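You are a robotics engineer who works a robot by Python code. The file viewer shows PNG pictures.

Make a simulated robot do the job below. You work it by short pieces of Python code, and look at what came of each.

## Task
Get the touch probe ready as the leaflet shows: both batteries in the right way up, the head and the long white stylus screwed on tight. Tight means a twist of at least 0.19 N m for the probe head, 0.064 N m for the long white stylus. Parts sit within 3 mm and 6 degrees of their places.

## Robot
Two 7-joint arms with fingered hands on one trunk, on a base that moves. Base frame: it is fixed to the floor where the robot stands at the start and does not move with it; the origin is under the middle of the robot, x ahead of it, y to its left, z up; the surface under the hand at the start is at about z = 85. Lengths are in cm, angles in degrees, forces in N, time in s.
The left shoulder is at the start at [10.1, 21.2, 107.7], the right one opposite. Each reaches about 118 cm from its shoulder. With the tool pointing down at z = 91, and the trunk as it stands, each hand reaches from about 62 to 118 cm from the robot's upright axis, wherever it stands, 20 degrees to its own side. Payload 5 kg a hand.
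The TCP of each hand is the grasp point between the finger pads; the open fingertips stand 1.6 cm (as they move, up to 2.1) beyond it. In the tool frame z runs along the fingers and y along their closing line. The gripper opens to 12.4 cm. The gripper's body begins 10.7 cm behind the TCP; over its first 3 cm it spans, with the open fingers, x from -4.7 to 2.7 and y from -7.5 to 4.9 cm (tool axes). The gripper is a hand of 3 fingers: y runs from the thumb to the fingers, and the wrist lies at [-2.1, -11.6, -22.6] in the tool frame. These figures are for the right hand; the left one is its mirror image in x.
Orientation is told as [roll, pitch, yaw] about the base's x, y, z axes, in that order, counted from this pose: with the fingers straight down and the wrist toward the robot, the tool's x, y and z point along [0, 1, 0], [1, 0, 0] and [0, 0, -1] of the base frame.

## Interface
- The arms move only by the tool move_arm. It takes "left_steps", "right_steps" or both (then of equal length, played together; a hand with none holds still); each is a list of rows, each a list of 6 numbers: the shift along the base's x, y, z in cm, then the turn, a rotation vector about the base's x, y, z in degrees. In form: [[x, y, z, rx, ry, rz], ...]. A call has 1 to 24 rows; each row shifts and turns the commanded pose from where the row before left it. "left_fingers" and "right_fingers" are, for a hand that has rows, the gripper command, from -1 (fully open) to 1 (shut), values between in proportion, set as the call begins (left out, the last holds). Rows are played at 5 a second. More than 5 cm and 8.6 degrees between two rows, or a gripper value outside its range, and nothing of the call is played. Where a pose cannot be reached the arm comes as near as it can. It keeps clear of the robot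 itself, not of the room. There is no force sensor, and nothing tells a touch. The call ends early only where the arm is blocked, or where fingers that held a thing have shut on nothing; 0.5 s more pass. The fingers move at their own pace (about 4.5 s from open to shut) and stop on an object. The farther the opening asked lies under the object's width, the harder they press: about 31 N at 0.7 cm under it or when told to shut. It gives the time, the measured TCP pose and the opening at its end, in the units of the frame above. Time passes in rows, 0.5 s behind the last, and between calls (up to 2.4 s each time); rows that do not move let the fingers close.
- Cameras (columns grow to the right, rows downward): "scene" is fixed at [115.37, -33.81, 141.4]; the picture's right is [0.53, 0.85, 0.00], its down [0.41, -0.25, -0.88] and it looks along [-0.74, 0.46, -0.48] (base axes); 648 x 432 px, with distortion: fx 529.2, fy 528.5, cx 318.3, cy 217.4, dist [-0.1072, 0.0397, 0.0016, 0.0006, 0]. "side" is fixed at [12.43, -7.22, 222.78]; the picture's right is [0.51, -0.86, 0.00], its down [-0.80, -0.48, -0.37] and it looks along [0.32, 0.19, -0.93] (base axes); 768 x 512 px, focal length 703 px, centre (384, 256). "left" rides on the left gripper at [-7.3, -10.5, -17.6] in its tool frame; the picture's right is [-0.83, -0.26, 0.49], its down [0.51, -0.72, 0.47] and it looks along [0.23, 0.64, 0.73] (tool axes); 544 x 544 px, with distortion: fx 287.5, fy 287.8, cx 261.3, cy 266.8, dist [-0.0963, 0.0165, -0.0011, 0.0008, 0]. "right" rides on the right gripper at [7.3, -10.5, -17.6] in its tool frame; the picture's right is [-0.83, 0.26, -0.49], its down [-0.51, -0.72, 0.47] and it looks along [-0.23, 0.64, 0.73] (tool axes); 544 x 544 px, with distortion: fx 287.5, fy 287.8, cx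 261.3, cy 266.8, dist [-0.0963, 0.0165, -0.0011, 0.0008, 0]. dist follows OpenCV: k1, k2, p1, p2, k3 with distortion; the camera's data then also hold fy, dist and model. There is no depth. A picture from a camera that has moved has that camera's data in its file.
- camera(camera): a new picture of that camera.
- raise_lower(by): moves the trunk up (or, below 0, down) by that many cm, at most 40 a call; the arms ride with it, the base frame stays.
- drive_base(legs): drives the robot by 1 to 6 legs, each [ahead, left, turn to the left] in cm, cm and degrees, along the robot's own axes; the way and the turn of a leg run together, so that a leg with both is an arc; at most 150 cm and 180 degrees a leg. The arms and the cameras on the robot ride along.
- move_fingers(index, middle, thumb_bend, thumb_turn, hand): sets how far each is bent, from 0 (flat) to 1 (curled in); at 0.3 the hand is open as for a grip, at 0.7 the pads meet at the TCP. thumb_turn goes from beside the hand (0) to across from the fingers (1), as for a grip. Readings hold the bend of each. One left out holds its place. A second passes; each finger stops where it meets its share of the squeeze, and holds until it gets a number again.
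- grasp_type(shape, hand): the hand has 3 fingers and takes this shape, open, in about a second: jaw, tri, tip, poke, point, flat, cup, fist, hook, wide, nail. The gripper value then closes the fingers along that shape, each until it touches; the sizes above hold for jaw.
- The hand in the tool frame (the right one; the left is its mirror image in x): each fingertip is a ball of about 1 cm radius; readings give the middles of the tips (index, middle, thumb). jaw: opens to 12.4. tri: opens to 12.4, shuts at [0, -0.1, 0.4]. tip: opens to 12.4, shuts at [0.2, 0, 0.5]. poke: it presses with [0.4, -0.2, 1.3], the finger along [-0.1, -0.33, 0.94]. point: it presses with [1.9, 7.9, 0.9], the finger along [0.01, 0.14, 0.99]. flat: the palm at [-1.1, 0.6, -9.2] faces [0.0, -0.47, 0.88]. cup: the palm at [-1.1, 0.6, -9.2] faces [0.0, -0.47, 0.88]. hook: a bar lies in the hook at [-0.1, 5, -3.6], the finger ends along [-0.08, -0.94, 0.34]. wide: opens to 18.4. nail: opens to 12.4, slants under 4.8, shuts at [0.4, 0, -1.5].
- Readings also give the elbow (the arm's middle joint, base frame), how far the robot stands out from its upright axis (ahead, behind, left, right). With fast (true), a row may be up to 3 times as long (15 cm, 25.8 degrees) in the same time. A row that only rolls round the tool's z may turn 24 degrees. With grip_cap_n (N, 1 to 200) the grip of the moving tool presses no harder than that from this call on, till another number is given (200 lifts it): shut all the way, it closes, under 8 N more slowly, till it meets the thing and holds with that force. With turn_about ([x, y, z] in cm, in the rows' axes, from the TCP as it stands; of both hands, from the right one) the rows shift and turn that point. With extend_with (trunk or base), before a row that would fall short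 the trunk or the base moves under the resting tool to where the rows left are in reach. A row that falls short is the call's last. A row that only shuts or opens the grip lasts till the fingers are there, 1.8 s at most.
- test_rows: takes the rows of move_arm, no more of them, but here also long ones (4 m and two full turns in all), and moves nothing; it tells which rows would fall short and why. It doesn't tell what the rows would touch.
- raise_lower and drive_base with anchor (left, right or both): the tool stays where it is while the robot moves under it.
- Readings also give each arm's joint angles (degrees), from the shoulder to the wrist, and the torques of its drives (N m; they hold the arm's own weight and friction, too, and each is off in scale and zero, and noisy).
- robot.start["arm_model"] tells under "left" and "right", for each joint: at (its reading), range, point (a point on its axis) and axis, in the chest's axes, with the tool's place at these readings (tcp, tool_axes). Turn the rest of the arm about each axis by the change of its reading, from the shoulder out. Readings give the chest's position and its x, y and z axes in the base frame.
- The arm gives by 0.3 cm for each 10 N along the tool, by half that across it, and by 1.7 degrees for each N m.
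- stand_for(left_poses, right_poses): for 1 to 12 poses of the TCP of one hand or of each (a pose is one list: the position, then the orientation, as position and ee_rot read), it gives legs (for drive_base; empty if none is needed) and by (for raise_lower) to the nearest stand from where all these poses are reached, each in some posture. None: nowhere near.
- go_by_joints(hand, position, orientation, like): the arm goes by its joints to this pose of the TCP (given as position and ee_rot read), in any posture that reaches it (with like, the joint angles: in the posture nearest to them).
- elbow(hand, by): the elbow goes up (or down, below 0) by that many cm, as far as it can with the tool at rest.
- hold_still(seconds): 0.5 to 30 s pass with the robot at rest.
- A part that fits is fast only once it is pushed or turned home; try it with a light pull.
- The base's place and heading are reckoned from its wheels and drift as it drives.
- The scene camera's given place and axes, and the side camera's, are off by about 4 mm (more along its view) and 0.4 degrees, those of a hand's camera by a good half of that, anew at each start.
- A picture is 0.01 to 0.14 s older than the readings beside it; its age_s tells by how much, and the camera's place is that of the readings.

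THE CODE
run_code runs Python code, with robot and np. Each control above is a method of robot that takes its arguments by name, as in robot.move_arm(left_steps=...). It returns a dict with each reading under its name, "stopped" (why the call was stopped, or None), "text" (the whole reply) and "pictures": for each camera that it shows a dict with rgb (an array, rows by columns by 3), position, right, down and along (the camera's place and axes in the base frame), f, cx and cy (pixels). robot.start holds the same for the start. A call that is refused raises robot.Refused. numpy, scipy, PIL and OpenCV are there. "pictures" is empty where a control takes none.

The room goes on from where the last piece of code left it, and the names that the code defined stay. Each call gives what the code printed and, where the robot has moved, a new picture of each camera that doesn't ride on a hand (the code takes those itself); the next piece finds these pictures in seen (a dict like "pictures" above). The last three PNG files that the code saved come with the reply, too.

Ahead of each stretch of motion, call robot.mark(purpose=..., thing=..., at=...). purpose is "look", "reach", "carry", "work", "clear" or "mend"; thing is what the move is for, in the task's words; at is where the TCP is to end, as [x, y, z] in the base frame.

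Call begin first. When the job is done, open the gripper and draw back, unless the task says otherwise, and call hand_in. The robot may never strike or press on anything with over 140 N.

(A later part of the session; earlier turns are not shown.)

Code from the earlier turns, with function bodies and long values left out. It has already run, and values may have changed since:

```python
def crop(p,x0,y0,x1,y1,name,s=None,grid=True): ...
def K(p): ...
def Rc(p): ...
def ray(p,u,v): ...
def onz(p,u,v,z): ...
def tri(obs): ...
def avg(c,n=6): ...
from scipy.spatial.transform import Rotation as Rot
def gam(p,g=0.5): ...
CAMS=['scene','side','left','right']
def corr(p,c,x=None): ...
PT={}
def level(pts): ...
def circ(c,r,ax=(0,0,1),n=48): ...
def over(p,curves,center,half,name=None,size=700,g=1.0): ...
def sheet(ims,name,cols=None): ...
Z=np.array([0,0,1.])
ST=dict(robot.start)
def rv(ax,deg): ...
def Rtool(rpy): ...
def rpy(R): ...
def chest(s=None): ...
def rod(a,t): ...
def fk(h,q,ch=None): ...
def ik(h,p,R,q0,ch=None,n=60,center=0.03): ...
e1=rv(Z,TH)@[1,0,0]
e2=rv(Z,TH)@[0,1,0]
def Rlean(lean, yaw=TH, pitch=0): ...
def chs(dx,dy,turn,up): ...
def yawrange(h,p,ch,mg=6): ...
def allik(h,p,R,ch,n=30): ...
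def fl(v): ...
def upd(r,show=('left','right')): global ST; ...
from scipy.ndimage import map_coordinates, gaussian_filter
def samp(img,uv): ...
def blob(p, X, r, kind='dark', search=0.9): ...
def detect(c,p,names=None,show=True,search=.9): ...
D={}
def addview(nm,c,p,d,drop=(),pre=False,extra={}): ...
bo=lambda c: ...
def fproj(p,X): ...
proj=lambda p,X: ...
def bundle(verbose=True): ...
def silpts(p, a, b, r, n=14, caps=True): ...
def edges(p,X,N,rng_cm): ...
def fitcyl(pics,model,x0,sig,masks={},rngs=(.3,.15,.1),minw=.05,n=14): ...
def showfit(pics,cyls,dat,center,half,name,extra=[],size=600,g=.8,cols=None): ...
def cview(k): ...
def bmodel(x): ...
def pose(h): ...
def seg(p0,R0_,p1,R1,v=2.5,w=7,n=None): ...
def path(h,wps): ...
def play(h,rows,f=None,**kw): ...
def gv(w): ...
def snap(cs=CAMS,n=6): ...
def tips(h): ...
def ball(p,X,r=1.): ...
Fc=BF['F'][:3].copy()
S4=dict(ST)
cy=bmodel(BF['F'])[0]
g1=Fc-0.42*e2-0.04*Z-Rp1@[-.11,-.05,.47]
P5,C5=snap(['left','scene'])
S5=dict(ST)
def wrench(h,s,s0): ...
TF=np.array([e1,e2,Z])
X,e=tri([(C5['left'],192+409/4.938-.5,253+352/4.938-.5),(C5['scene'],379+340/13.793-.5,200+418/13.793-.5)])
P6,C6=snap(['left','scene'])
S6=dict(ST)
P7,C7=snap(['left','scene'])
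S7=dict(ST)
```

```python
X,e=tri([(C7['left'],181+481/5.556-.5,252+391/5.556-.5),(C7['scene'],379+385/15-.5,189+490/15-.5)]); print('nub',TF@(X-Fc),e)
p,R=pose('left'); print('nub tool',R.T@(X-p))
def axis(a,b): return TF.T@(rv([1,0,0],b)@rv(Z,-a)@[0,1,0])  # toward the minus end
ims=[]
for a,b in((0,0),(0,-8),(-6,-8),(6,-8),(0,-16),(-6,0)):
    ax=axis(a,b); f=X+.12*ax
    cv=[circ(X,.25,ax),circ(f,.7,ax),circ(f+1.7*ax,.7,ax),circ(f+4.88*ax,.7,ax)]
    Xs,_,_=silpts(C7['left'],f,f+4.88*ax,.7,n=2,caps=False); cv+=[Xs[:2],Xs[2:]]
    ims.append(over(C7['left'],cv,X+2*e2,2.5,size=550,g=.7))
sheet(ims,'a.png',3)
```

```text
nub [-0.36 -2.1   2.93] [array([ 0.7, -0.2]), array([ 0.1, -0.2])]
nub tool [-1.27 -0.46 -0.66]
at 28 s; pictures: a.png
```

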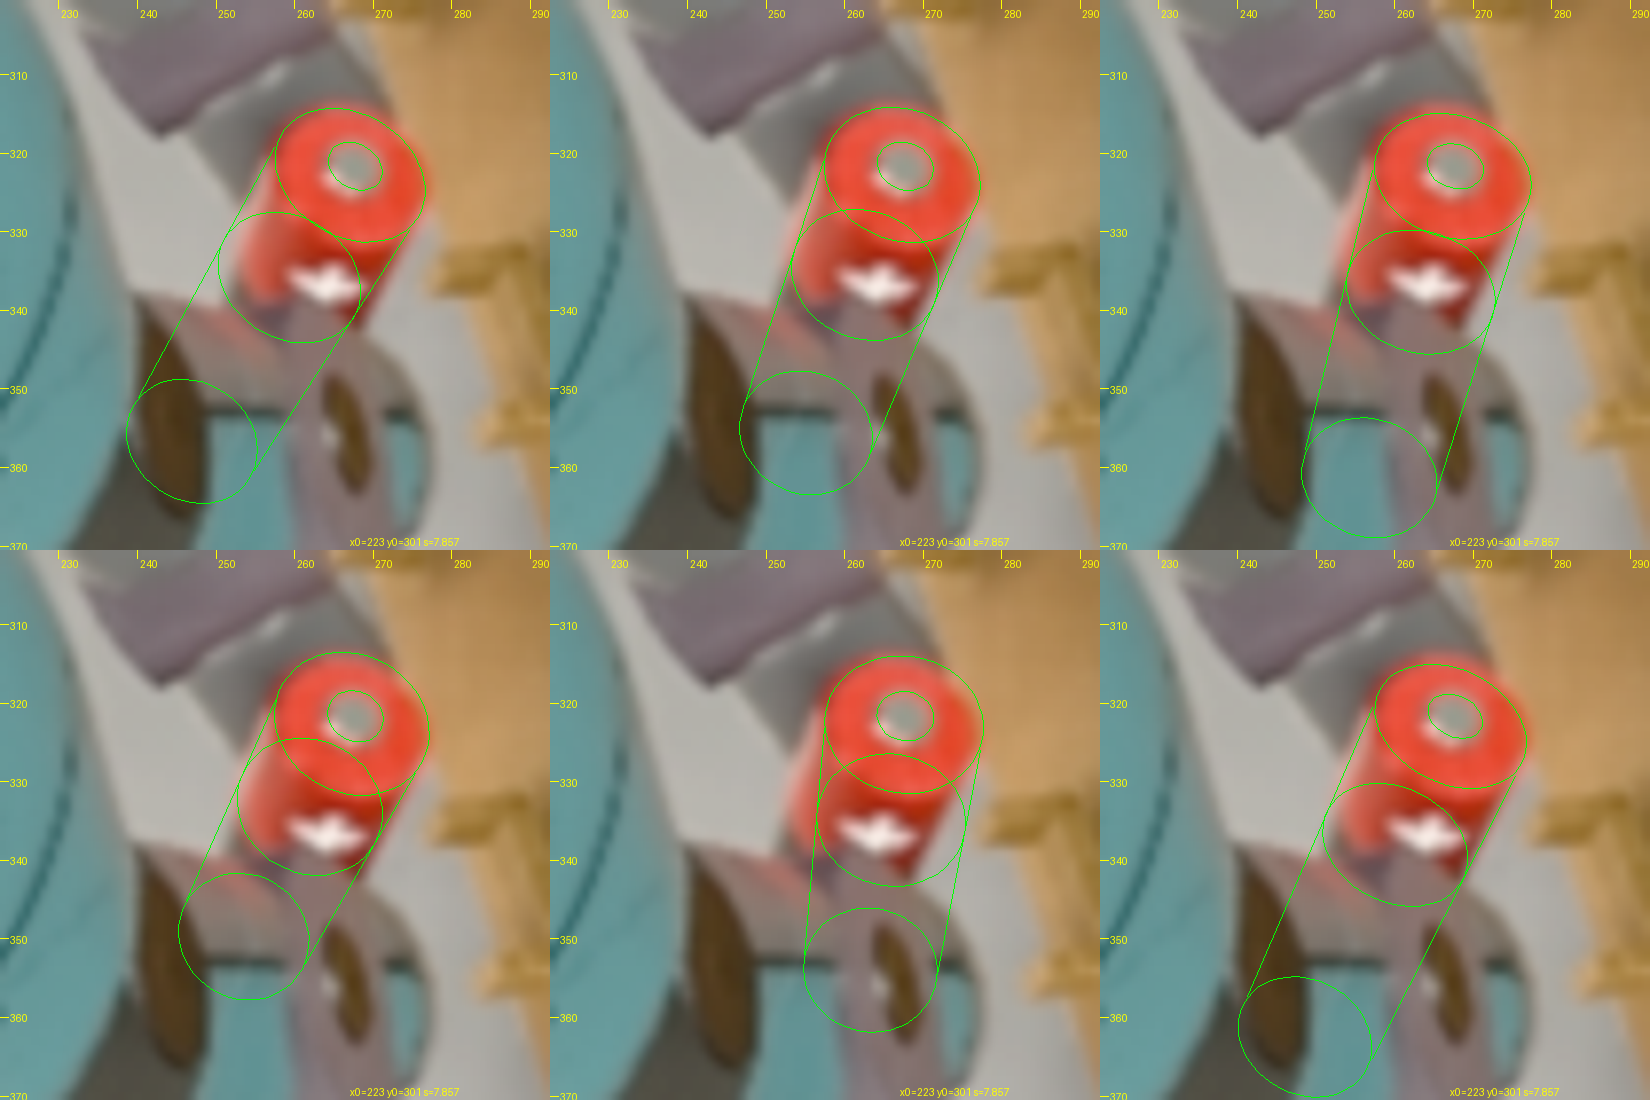

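```python
p,R=pose('left')
axT=R.T@axis(2,-5); topT=R.T@(X-p)+.12*axT; LB=4.88
def align(R,axT,to=-Z):
    a=R@axT; c=np.cross(a,to); return rv(c,np.degrees(np.arctan2(np.linalg.norm(c),a@to)))@R
Ri=align(Rlean(45),axT); print(rpy(Ri))
pi_=PT['holeL']+2.0*Z-Ri@(topT+LB*axT)
def slerp(Ra,Rb,t): return Rot.from_rotvec(t*Rot.from_matrix(Rb@Ra.T).as_rotvec()).as_matrix()@Ra
def bez(h,ctrl,R1,n,t0=0,t1=1):
    p,R=pose(h); cp=[p]+[np.array(c,float) for c in ctrl]; from math import comb
    m=len(cp)-1; w=[]
    for i in range(1,n+1):
        t=i/n; s=t*t*(3-2*t)*.6+.4*t
        w.append((sum(comb(m,k)*s**k*(1-s)**(m-k)*cp[k] for k in range(m+1)),slerp(R,R1,np.clip((s-t0)/(t1-t0),0,1)),dict(n=1)))
    return path(h,w)
rows=bez('left',[p+11*Z,pi_+5*Z,pi_],Ri,22)
print(robot.test_rows(left_steps=rows)['text'])
```

```text
[-45.     1.99  24.7 ]
every row is in reach
left fingertips at the last pose, as now bent (base frame): [[56.2, 18.7, 98.4], [52.4, 23.8, 102.3], [53.2, 18.1, 98.1]]
at 28 s; pictures: scene, side
```

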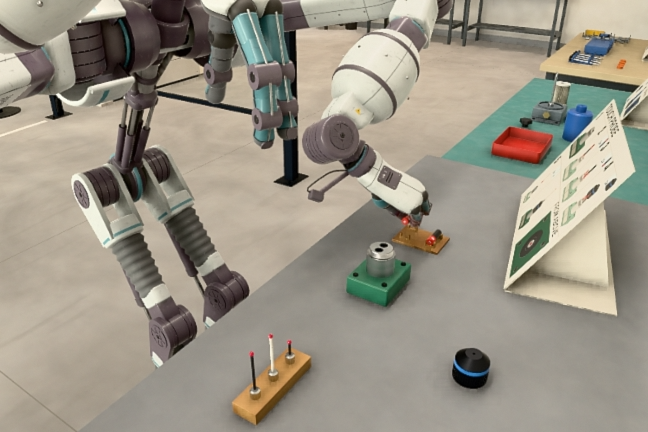

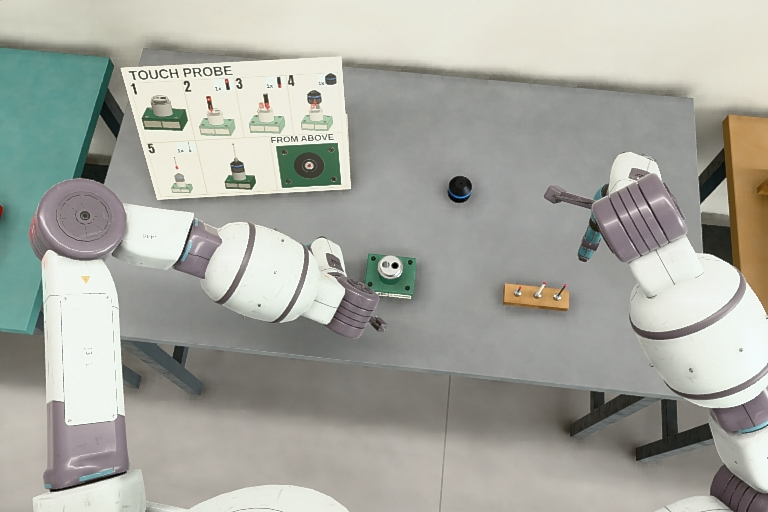

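```python
r=play('left',rows)
P8,C8=snap(); S8=dict(ST)
def heldcv(h,topT,axT,c):
    p,R=pose(h); a=p+R@topT; ax=R@axT; b=a+LB*ax
    Xs,_,_=silpts(c,a,b,.7,n=2,caps=False)
    return [circ(a,.7,ax),circ(b,.7,ax),Xs[:2],Xs[2:],circ(PT['holeL'],.75),circ(PT['holeR'],.75)]
sheet([over(C8[c],heldcv('left',topT,axT,C8[c]),PT['holeL']+4*Z,5,size=650,g=.7) for c in('left','scene','side')],'a.png')
```

```text
t 32.4 stopped None
left ('position', [54.89, 18.91, 98.53]) ('ee_rot', [-44.9, 1.9, 24.4]) ('width', 0.3) ('fingertips', [[-0.35, 1.0, 0.58], [1.32, -0.36, -6.48], [0.36, -2.01, 0.46]]) ('joint angles', [114.0, 48.2, -98.5, 122.2, 38.0, -42.1, 118.0]) ('joint torques', [35.84, 0.48, 17.42, 1.3, -1.25, 1.3, 0.02]) ('elbow', [9.33, 63.49, 120.41])
at 32 s; pictures: scene, side, a.png
```

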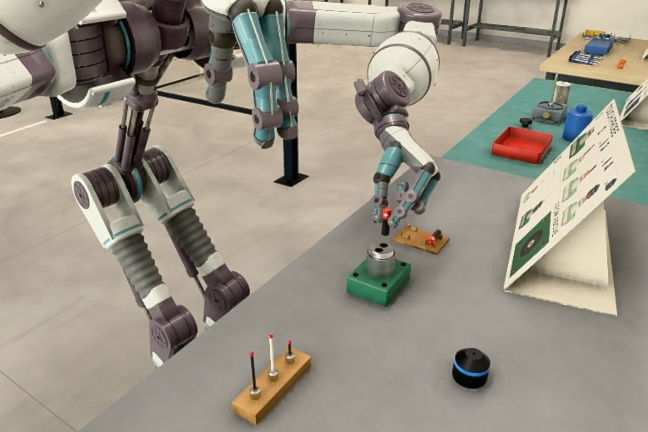

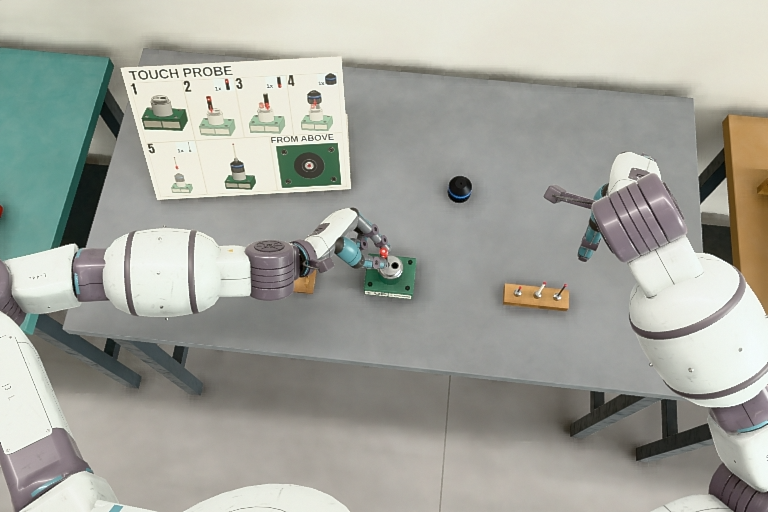

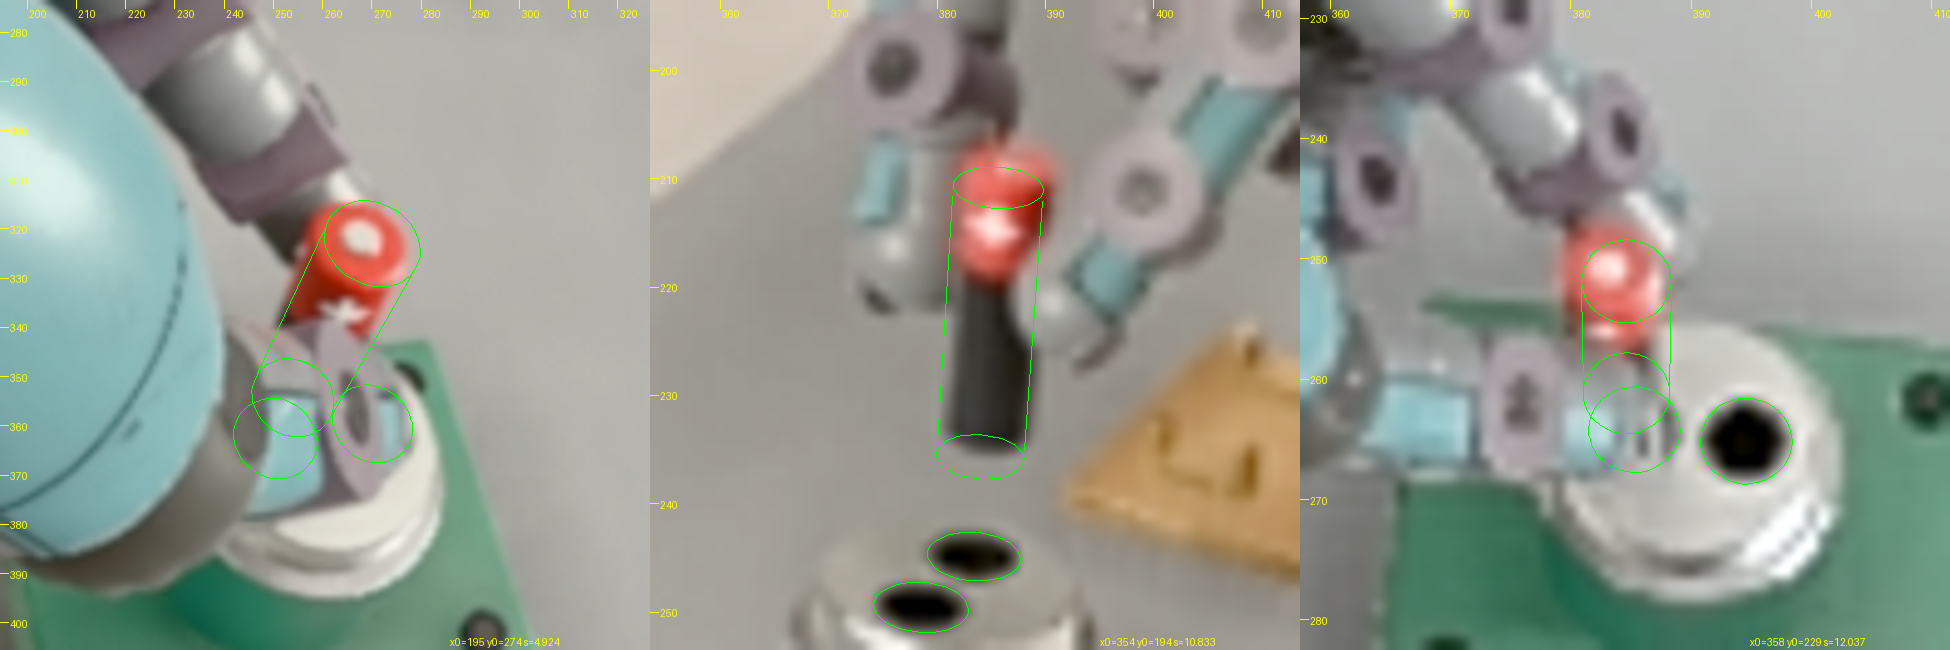

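```python
D['P8']=detect('left',P8['left'])
def vmodel(x):
    ax=np.array([x[3],x[4],0])*np.pi/180+Z; ax/=np.linalg.norm(ax); return [(x[:3],x[:3]+LB*ax,x[5])]
p,R=pose('left'); b0=p+R@(topT+LB*axT)+[0,.25,.25]
masks={'left':lambda ci,T,E:T[:,1]>.62,'side':lambda ci,T,E:T[:,1]>.6,'scene':lambda ci,T,E:(T[:,1]<.4)|(T[:,1]>.75)}
pics={c:C8[c] for c in('left','scene','side')}
x,sd,dat=fitcyl(pics,vmodel,[*b0,0,0,.7],np.array([.5,.5,.5,6,6,.02]),masks,n=24,rngs=(.2,.12,.1)); print(x,sd,x[:3]-PT['holeL'])
body=(PT['holeL']+PT['holeR'])/2
showfit(pics,vmodel(x),dat,x[:3]+1*Z,4.3,'a.png',extra=[circ(body,2.03),circ(body-1.05*Z,2.48),circ(body-4.72*Z,2.48)],size=660)
print(tri([(C8['left'],195+362/4.924-.5,274+237/4.924-.5),(C8['side'],358+310/12.037-.5,229+267/12.037-.5)]),vmodel(x)[0][1])
crop(P8['left'],0,0,544,544,'b.png',s=2)
```

```text
left holeL [244.39 356.46] [0.4  0.63] r 0.649 sd 0.181 sc 53
left holeR [266.4  366.73] [-0.77  0.24] r 0.771 sd 0.110 sc 39
left sBL [211.31 363.  ] [-0.23 -0.52] r 0.428 sd 0.099 sc 12
left sBR [278.46 349.94] [ 0.1  -0.26] r 0.351 sd 0.049 sc 50
left sFL [217.33 418.1 ] [-0.07 -0.08] r 0.481 sd 0.024 sc 57
left sFR [292.7 402.4] [-0.1  -0.03] r 0.502 sd 0.021 sc 65
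left ballW [488.12 324.49] [ 0.08 -0.17] r 0.287 sd 0.006 sc 59
left ballB [505.12 320.72] [ 0.09 -0.16] r 0.295 sd 0.006 sc 60
left ballS [446.21 345.04] [ 0.07 -0.19] r 0.293 sd 0.006 sc 65
left head [299.78 232.65] [ 0.01 -0.71] r 0.235 sd 0.037 sc 12
[54.25 18.91 94.98  4.95 -5.42  0.68] [0.05 0.04 0.02 0.93 0.65 0.01] [-0.56  0.64  1.86]
(array([ 54.63,  18.59, 100.03]), [array([-0.4, -0.9]), array([0.1, 0.3])]) [54.67 18.45 99.82]
at 32 s; pictures: a.png, b.png
```

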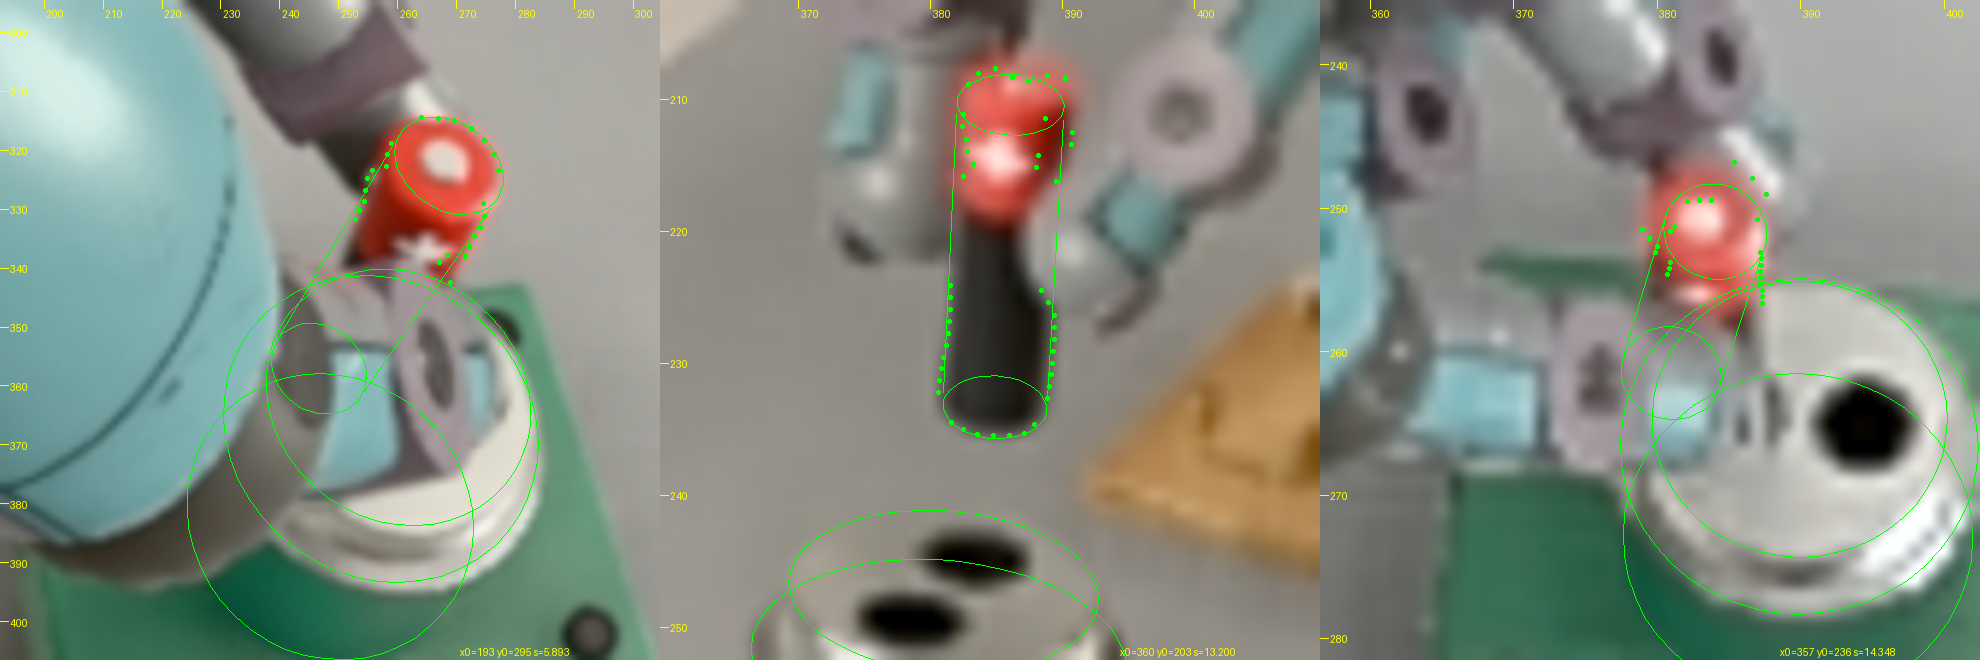

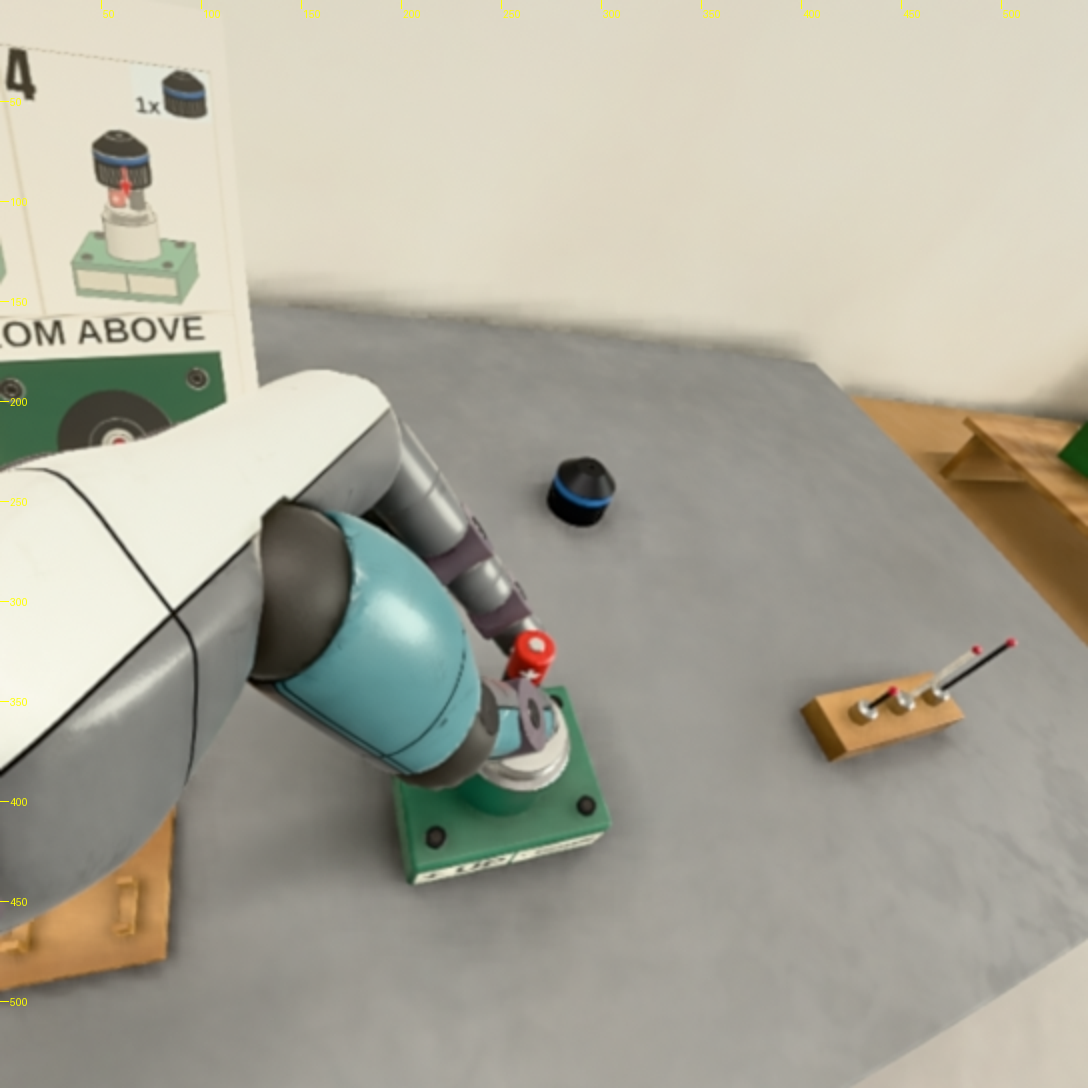

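```python
addview('P8','left',P8['left'],D['P8'],('holeL','holeR','sBL','sBR','head'))
bundle()
def edges(p,X,N,rng_cm):
    uv=proj(p,X); n2=(proj(p,X+.01*N)-uv)/.01; sc=np.linalg.norm(n2,axis=1); n2/=sc[:,None]
    lin=((p['rgb']@[.299,.587,.114])/255.)**1.7; E=[];W=[]
    for u,n,s in zip(uv,n2,sc):
        h=max(2.4,rng_cm*s); ts=np.arange(-h,h+.01,.2); pp=u+np.outer(ts,n)
        g=np.abs(np.diff(samp(lin,pp))); tm=(ts[1:]+ts[:-1])/2
        gs=gaussian_filter(g,2.5); j=gs.argmax(); m=np.abs(tm-tm[j])<1.7; ww=g[m]**2
        E.append(u+n*(ww@tm[m])/(ww.sum()+1e-12)); W.append(g[m].sum())
    return np.array(E),n2,np.array(W)
C8={c:corr(P8[c],c) for c in CAMS}; C8['left']=cview('P8left')
pics={c:C8[c] for c in('left','scene','side')}
nub=tri([(C8['left'],193+445/5.893-.5,295+160/5.893-.5),(C8['side'],357+382/14.348-.5,236+218/14.348-.5)]); print(nub)
x,sd,dat=fitcyl(pics,vmodel,[*(nub[0]-5*Z),0,0,.7],np.array([.5,.5,.5,6,6,.02]),masks,n=24,rngs=(.2,.12,.1)); print(x,sd,x[:3]-PT['holeL'],vmodel(x)[0][1])
body=(PT['holeL']+PT['holeR'])/2
showfit(pics,vmodel(x),dat,x[:3]+1*Z,4.3,'a.png',extra=[circ(body,2.03),circ(body-1.05*Z,2.48),circ(body-4.72*Z,2.48)],size=660)
```

```text
scene [-0.12 -0.05 -0.01 -0.26 -0.58 -0.2 ] [0.24 0.24 0.27 0.16 0.15 0.18]
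side [-0.01  0.1  -0.05  0.04  0.14  0.01] [0.33 0.33 0.33 0.14 0.14 0.11]
left [ 0.18 -0.1   0.23 -0.06 -0.22 -0.12] [0.1  0.13 0.12 0.11 0.1  0.11]
right [-0.02 -0.01  0.26 -0.11  0.03  0.21] [0.15 0.15 0.16 0.15 0.15 0.14]
bBL [50.41 39.89 85.39] [0.18 0.12 0.12]
bBR [53.34 33.49 85.38] [0.17 0.11 0.12]
bFL [41.34 35.71 85.39] [0.17 0.12 0.12]
bFR [44.22 29.37 85.4 ] [0.16 0.11 0.12]
ballB [ 68.43 -14.11  94.52] [0.15 0.14 0.11]
ballS [65.1  -6.82 90.51] [0.15 0.13 0.11]
ballW [ 66.76 -10.47  94.54] [0.15 0.13 0.11]
head [80.16 14.56 89.29] [0.16 0.11 0.12]
holeL [54.84 18.14 93.06] [0.15 0.1  0.09]
holeR [55.6  16.46 93.06] [0.15 0.1  0.09]
sBL [56.19 21.93 88.5 ] [0.15 0.1  0.1 ]
sBR [59.33 15.01 88.5 ] [0.15 0.11 0.1 ]
sFL [51.08 19.59 88.5 ] [0.15 0.1  0.1 ]
sFR [54.22 12.67 88.5 ] [0.15 0.11 0.1 ]
drift [ 0.01 -0.07  0.09] cost 17.165875216975763 []
{'P0left': array([ 0.02, -0.01,  0.02, -0.04, -0.02, -0.01]), 'P0right': array([-0.04,  0.  ,  0.04, -0.01,  0.01, -0.  ]), 'P1left': array([ 0.01,  0.01, -0.  ,  0.02, -0.02, -0.02]), 'P2left': array([-0.01, -0.  ,  0.01,  0.  ,  0.05,  0.01]), 'P1right': array([ 0.02, -0.01, -0.05, -0.01,  0.03, -0.  ]), 'P2right': array([ 0.02,  0.01,  0.01,  0.01, -0.05,  0.02]), 'P3left': array([-0.  ,  0.02, -0.01,  0.04, -0.01,  0.  ]), 'P8left': array([-0.  , -0.02, -0.01, -0.03, -0.02,  0.01])}
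(array([ 54.64,  18.5 , 100.12]), [array([-0., -0.]), array([0., 0.])])
[54.24 18.76 94.93  7.08 -4.33  0.67] [0.05 0.04 0.02 0.9  0.65 0.01] [-0.6   0.62  1.87] [54.83 18.39 99.76]
at 32 s; pictures: a.png
```

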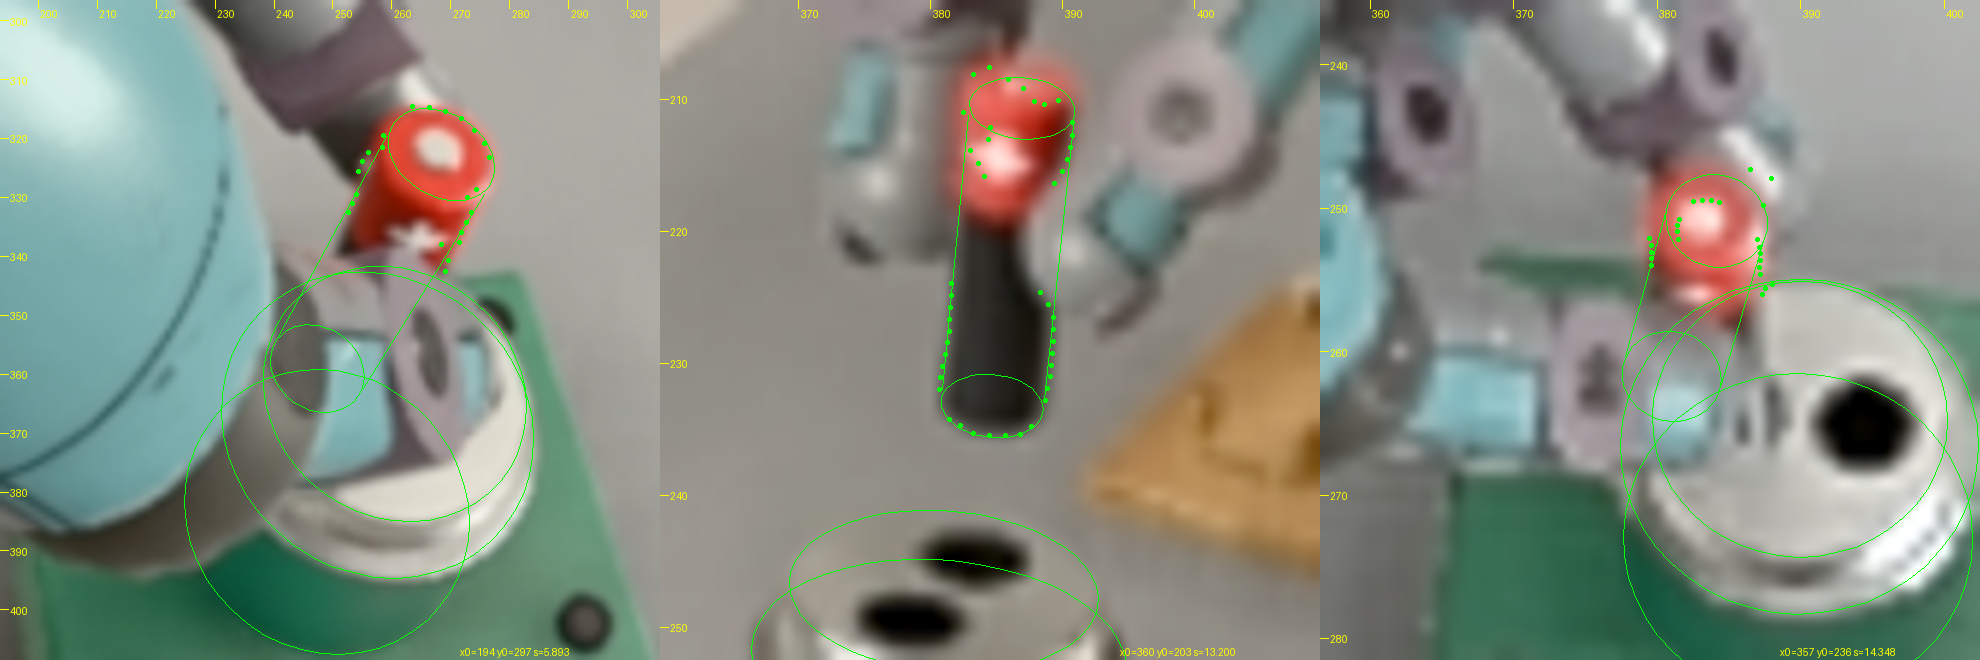

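```python
p,R=pose('left')
top=nub[0]-.12*Z; bot=onz(C8['scene'],*proj(C8['scene'],x[:3])[0],top[2]-LB); print(bot)
axT=R.T@(bot-top)/np.linalg.norm(bot-top); topT=R.T@(top-p)
Ri=align(rv(Z,-40)@R,axT); pi_=PT['holeL']+1.0*Z-Ri@(topT+LB*axT); print(rpy(Ri),pi_)
r=play('left',path('left',[(pi_,Ri,dict(n=8))]))
P9,C9=snap(n=10); S9=dict(ST)
sheet([over(C9[c],heldcv('left',topT,axT,C9[c]),PT['holeL']+3*Z,4.5,size=650,g=.7) for c in('left','scene','side')],'a.png')
D['P9']=detect('left',P9['left'])
```

```text
[54.49 18.54 95.12]
[-46.08   0.42 -15.62] [55.32 18.26 97.47]
t 34.5 stopped None
left ('position', [55.41, 18.29, 97.52]) ('ee_rot', [-46.1, 0.5, -15.7]) ('width', 0.58) ('fingertips', [[-0.35, 1.0, 0.58], [1.28, -0.43, -6.56], [0.36, -2.01, 0.46]]) ('joint angles', [113.1, 43.9, -97.6, 100.8, 121.6, -31.7, 14.7]) ('joint torques', [40.13, 0.71, 17.78, 0.84, 0.35, 1.39, -0.04]) ('elbow', [12.38, 62.2, 119.81])
left holeL [239.75 371.92] [-0.58  1.09] r 0.772 sd 0.146 sc 32
left holeR [260.24 337.35] [ 0.75 -0.52] r 0.858 sd 0.089 sc 40
left sBL [195.77 386.98] [-0.16 -0.08] r 0.507 sd 0.046 sc 27
left sBR [243.49 333.03] [ 0.02 -0.13] r 0.408 sd 0.073 sc 84
left sFL [243.94 427.66] [-0.13 -0.05] r 0.511 sd 0.009 sc 46
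left sFR [284.04 367.04] [-0.08  0.2 ] r 0.488 sd 0.093 sc 58
left ballW [370.28 219.15] [-0.17 -0.11] r 0.305 sd 0.006 sc 35
left ballB [376.34 210.71] [-0.14 -0.14] r 0.313 sd 0.006 sc 33
left ballS [350.11 249.32] [-0.15 -0.11] r 0.308 sd 0.006 sc 31
left head [183.81 214.42] [-0.72 -0.51] r 0.215 sd 0.024 sc 1
at 34 s; pictures: scene, side, a.png
```

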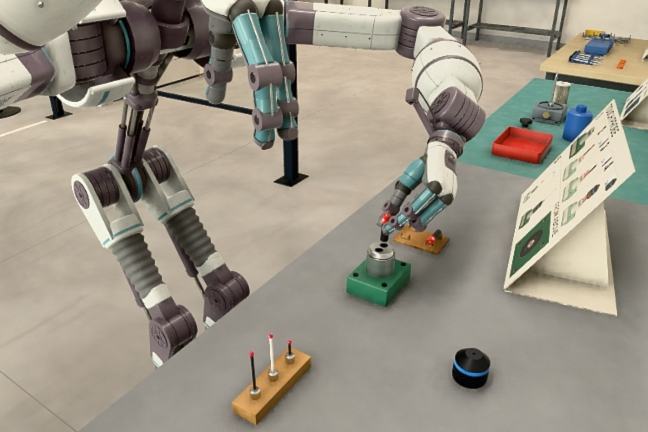

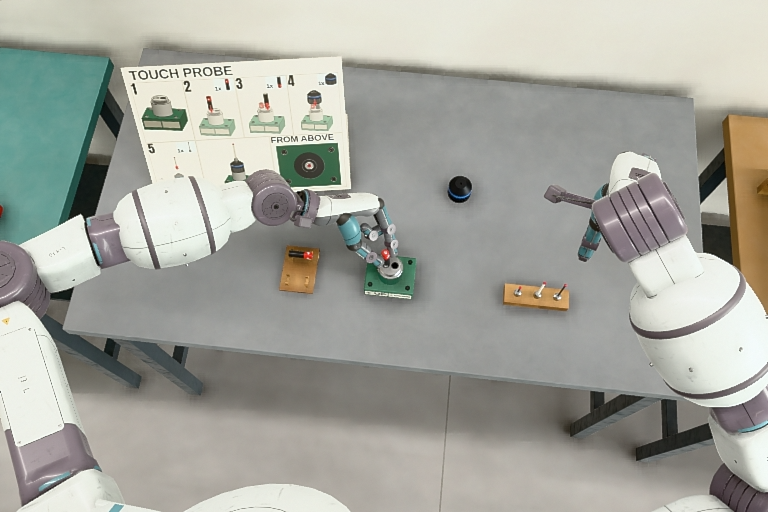

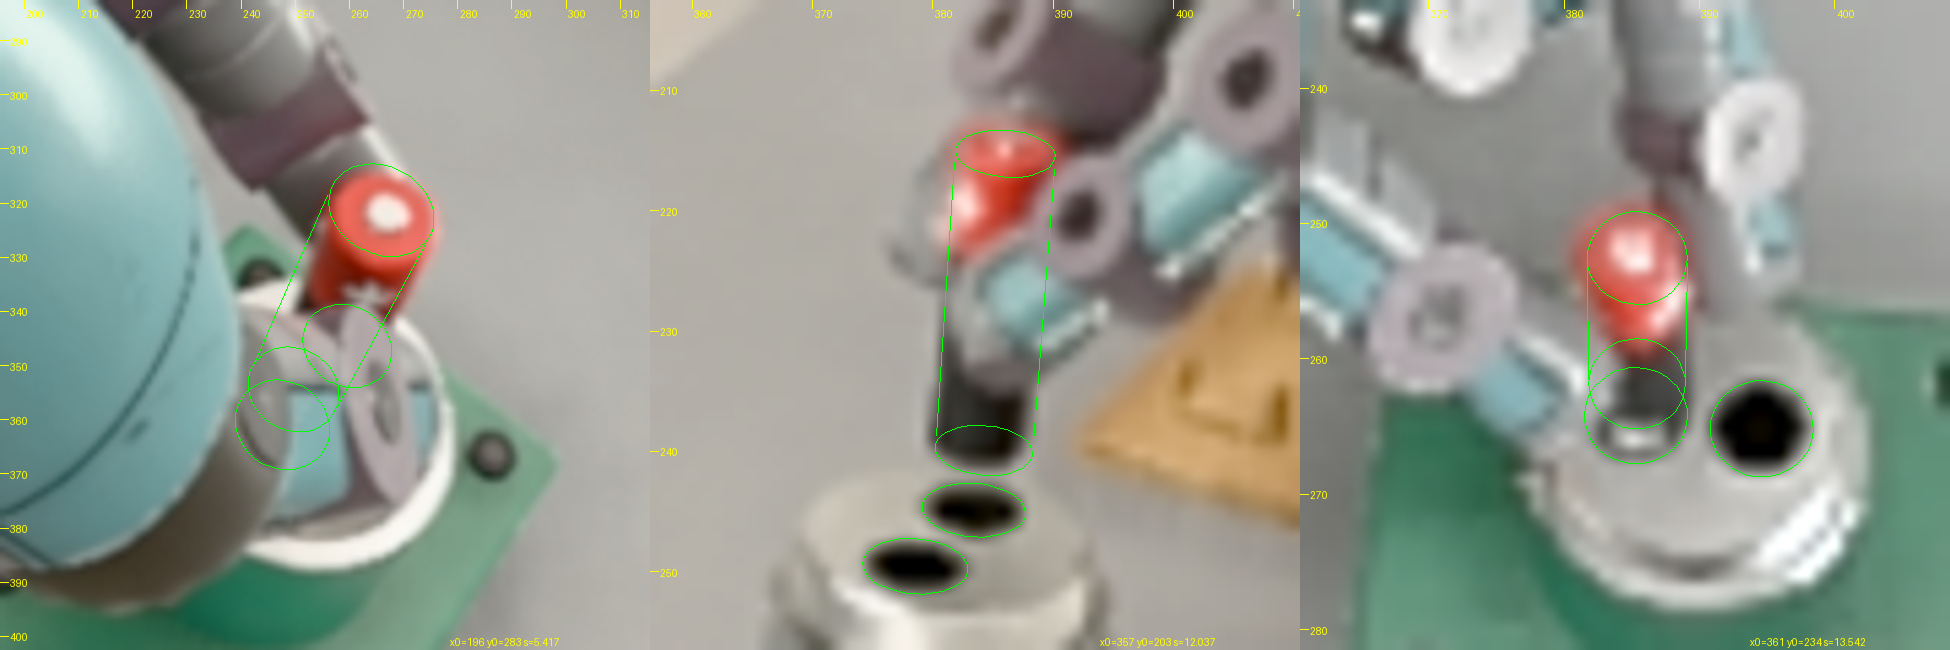

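```python
p,R=pose('left'); b0=p+R@(topT+LB*axT)
pics={c:C9[c] for c in('scene','side')}
masks={'side':lambda ci,T,E:(T[:,1]<.5)&(E[:,0]>383.5),'scene':lambda ci,T,E:(T[:,1]<.2)}
x,sd,dat=fitcyl(pics,vmodel,[*b0,0,0,.7],np.array([.3,.3,.3,1,1,.01]),masks,n=24,rngs=(.1,.1)); print(x,sd,x[:3]-PT['holeL'],b0-PT['holeL'])
showfit(pics,vmodel(x),dat,x[:3],2.2,'a.png',extra=[circ(PT['holeL'],.74),circ(PT['holeR'],.74)],size=800,g=.7)
sheet([over(C9[c],[],x[:3],2.2,size=800,g=.7) for c in pics],'b.png')
detect('scene',P9['scene'],['holeL','holeR']);detect('side',P9['side'],['holeR']);
```

```text
[54.9  18.05 94.16  0.3   1.5   0.71] [0.03 0.03 0.03 1.02 2.09 0.01] [ 0.06 -0.09  1.1 ] [0.09 0.03 1.05]
scene holeL [383.46 244.8 ] [-0.01  0.02] r 0.698 sd 0.026 sc 111
scene holeR [378.4  249.61] [ 0.01 -0.03] r 0.692 sd 0.035 sc 121
side holeR [394.49 265.12] [-0.    0.02] r 0.688 sd 0.018 sc 145
at 34 s; pictures: a.png, b.png
```

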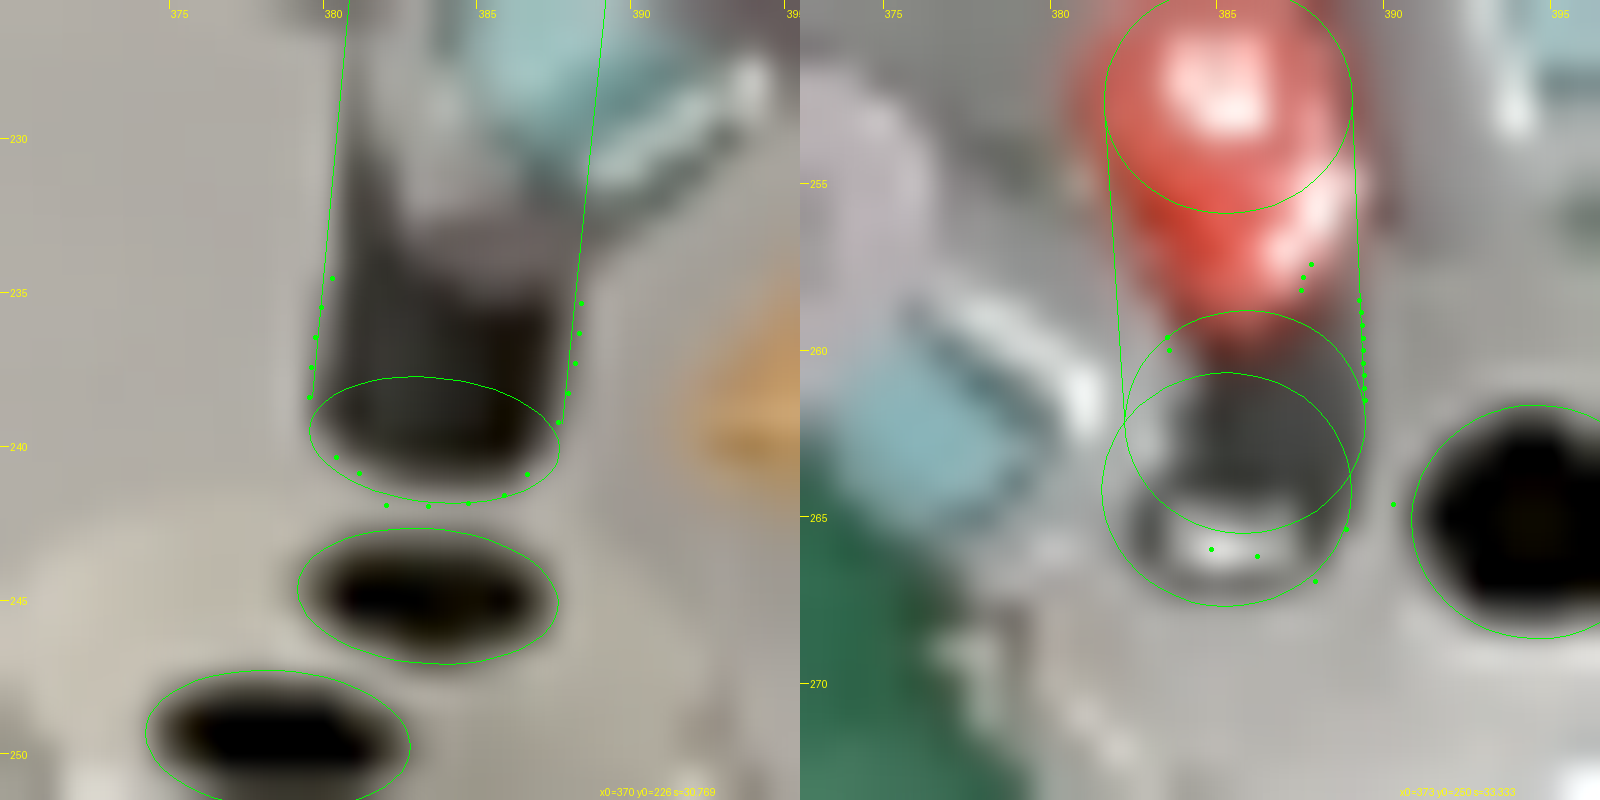

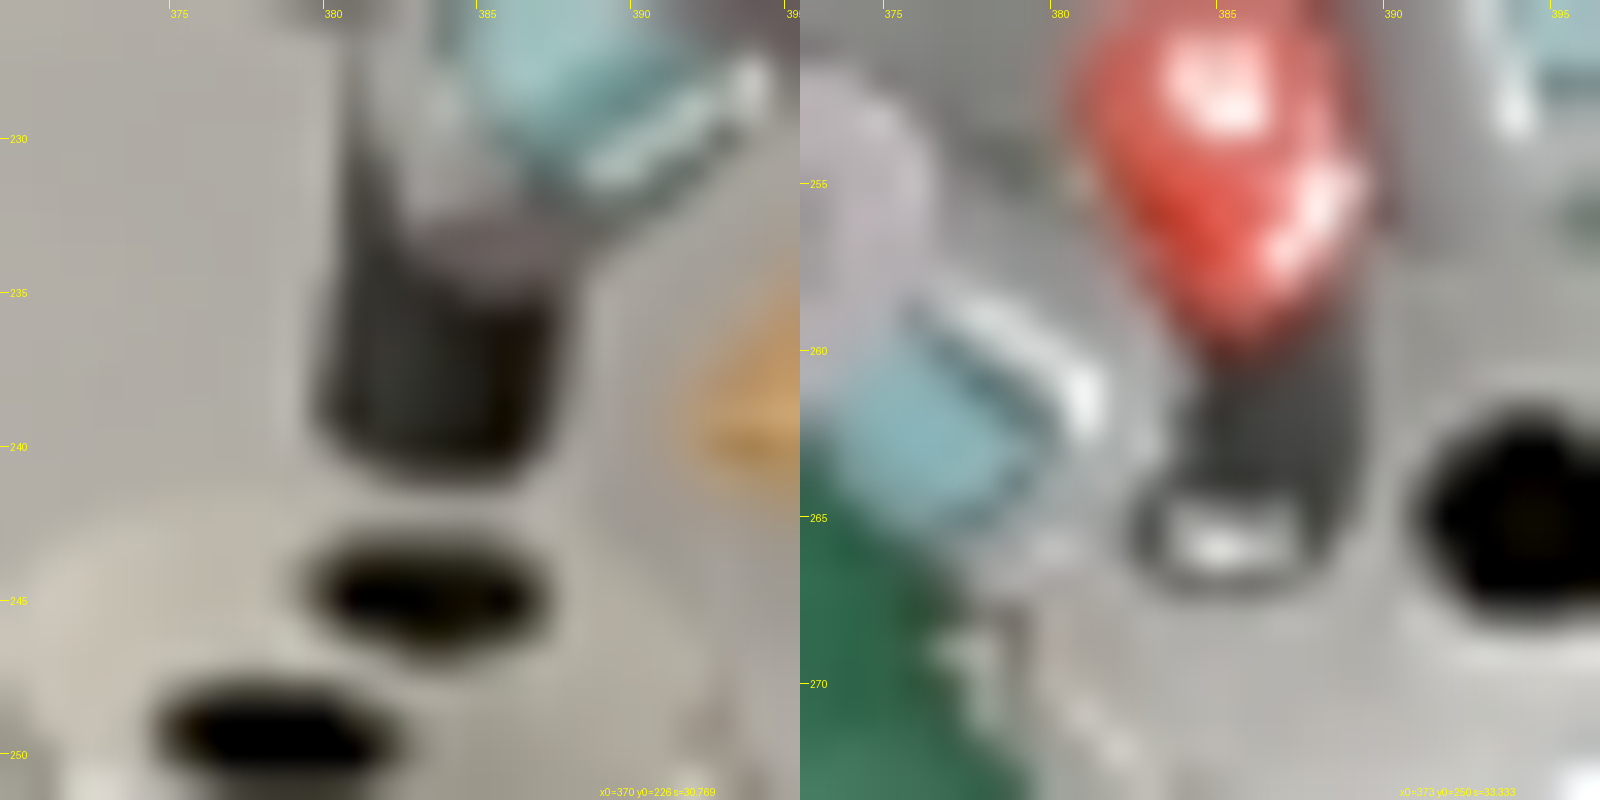

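```python
r=play('left',[[-.055,.085,-.5,0,0,0],[0,0,-.35,0,0,0],[0,0,-.2,0,0,0],[0,0,-.15,0,0,0],[0,0,-.15,0,0,0],[0,0,-.15,0,0,0]])
P10,C10=snap(); S10=dict(ST); print(wrench('left',S10,S9))
sheet([over(C10[c],heldcv('left',topT,axT,C10[c]),PT['holeL']+2*Z,4,size=650,g=.7) for c in('left','scene','side')],'a.png')
```

```text
t 36.0 stopped None
left ('position', [55.41, 18.43, 96.15]) ('ee_rot', [-46.1, 0.5, -15.7]) ('width', 0.58) ('fingertips', [[-0.35, 1.0, 0.58], [1.28, -0.43, -6.56], [0.36, -2.01, 0.46]]) ('joint angles', [111.5, 43.9, -97.4, 100.4, 121.1, -31.2, 13.9]) ('joint torques', [40.7, 0.49, 18.06, 0.75, 0.31, 1.55, -0.03]) ('elbow', [12.55, 61.66, 118.52])
(array([-0.66,  0.15, -0.14]), array([ 0.33, -0.12,  0.02,  0.11, -0.04, -0.  , -0.01]))
at 36 s; pictures: scene, side, a.png
```

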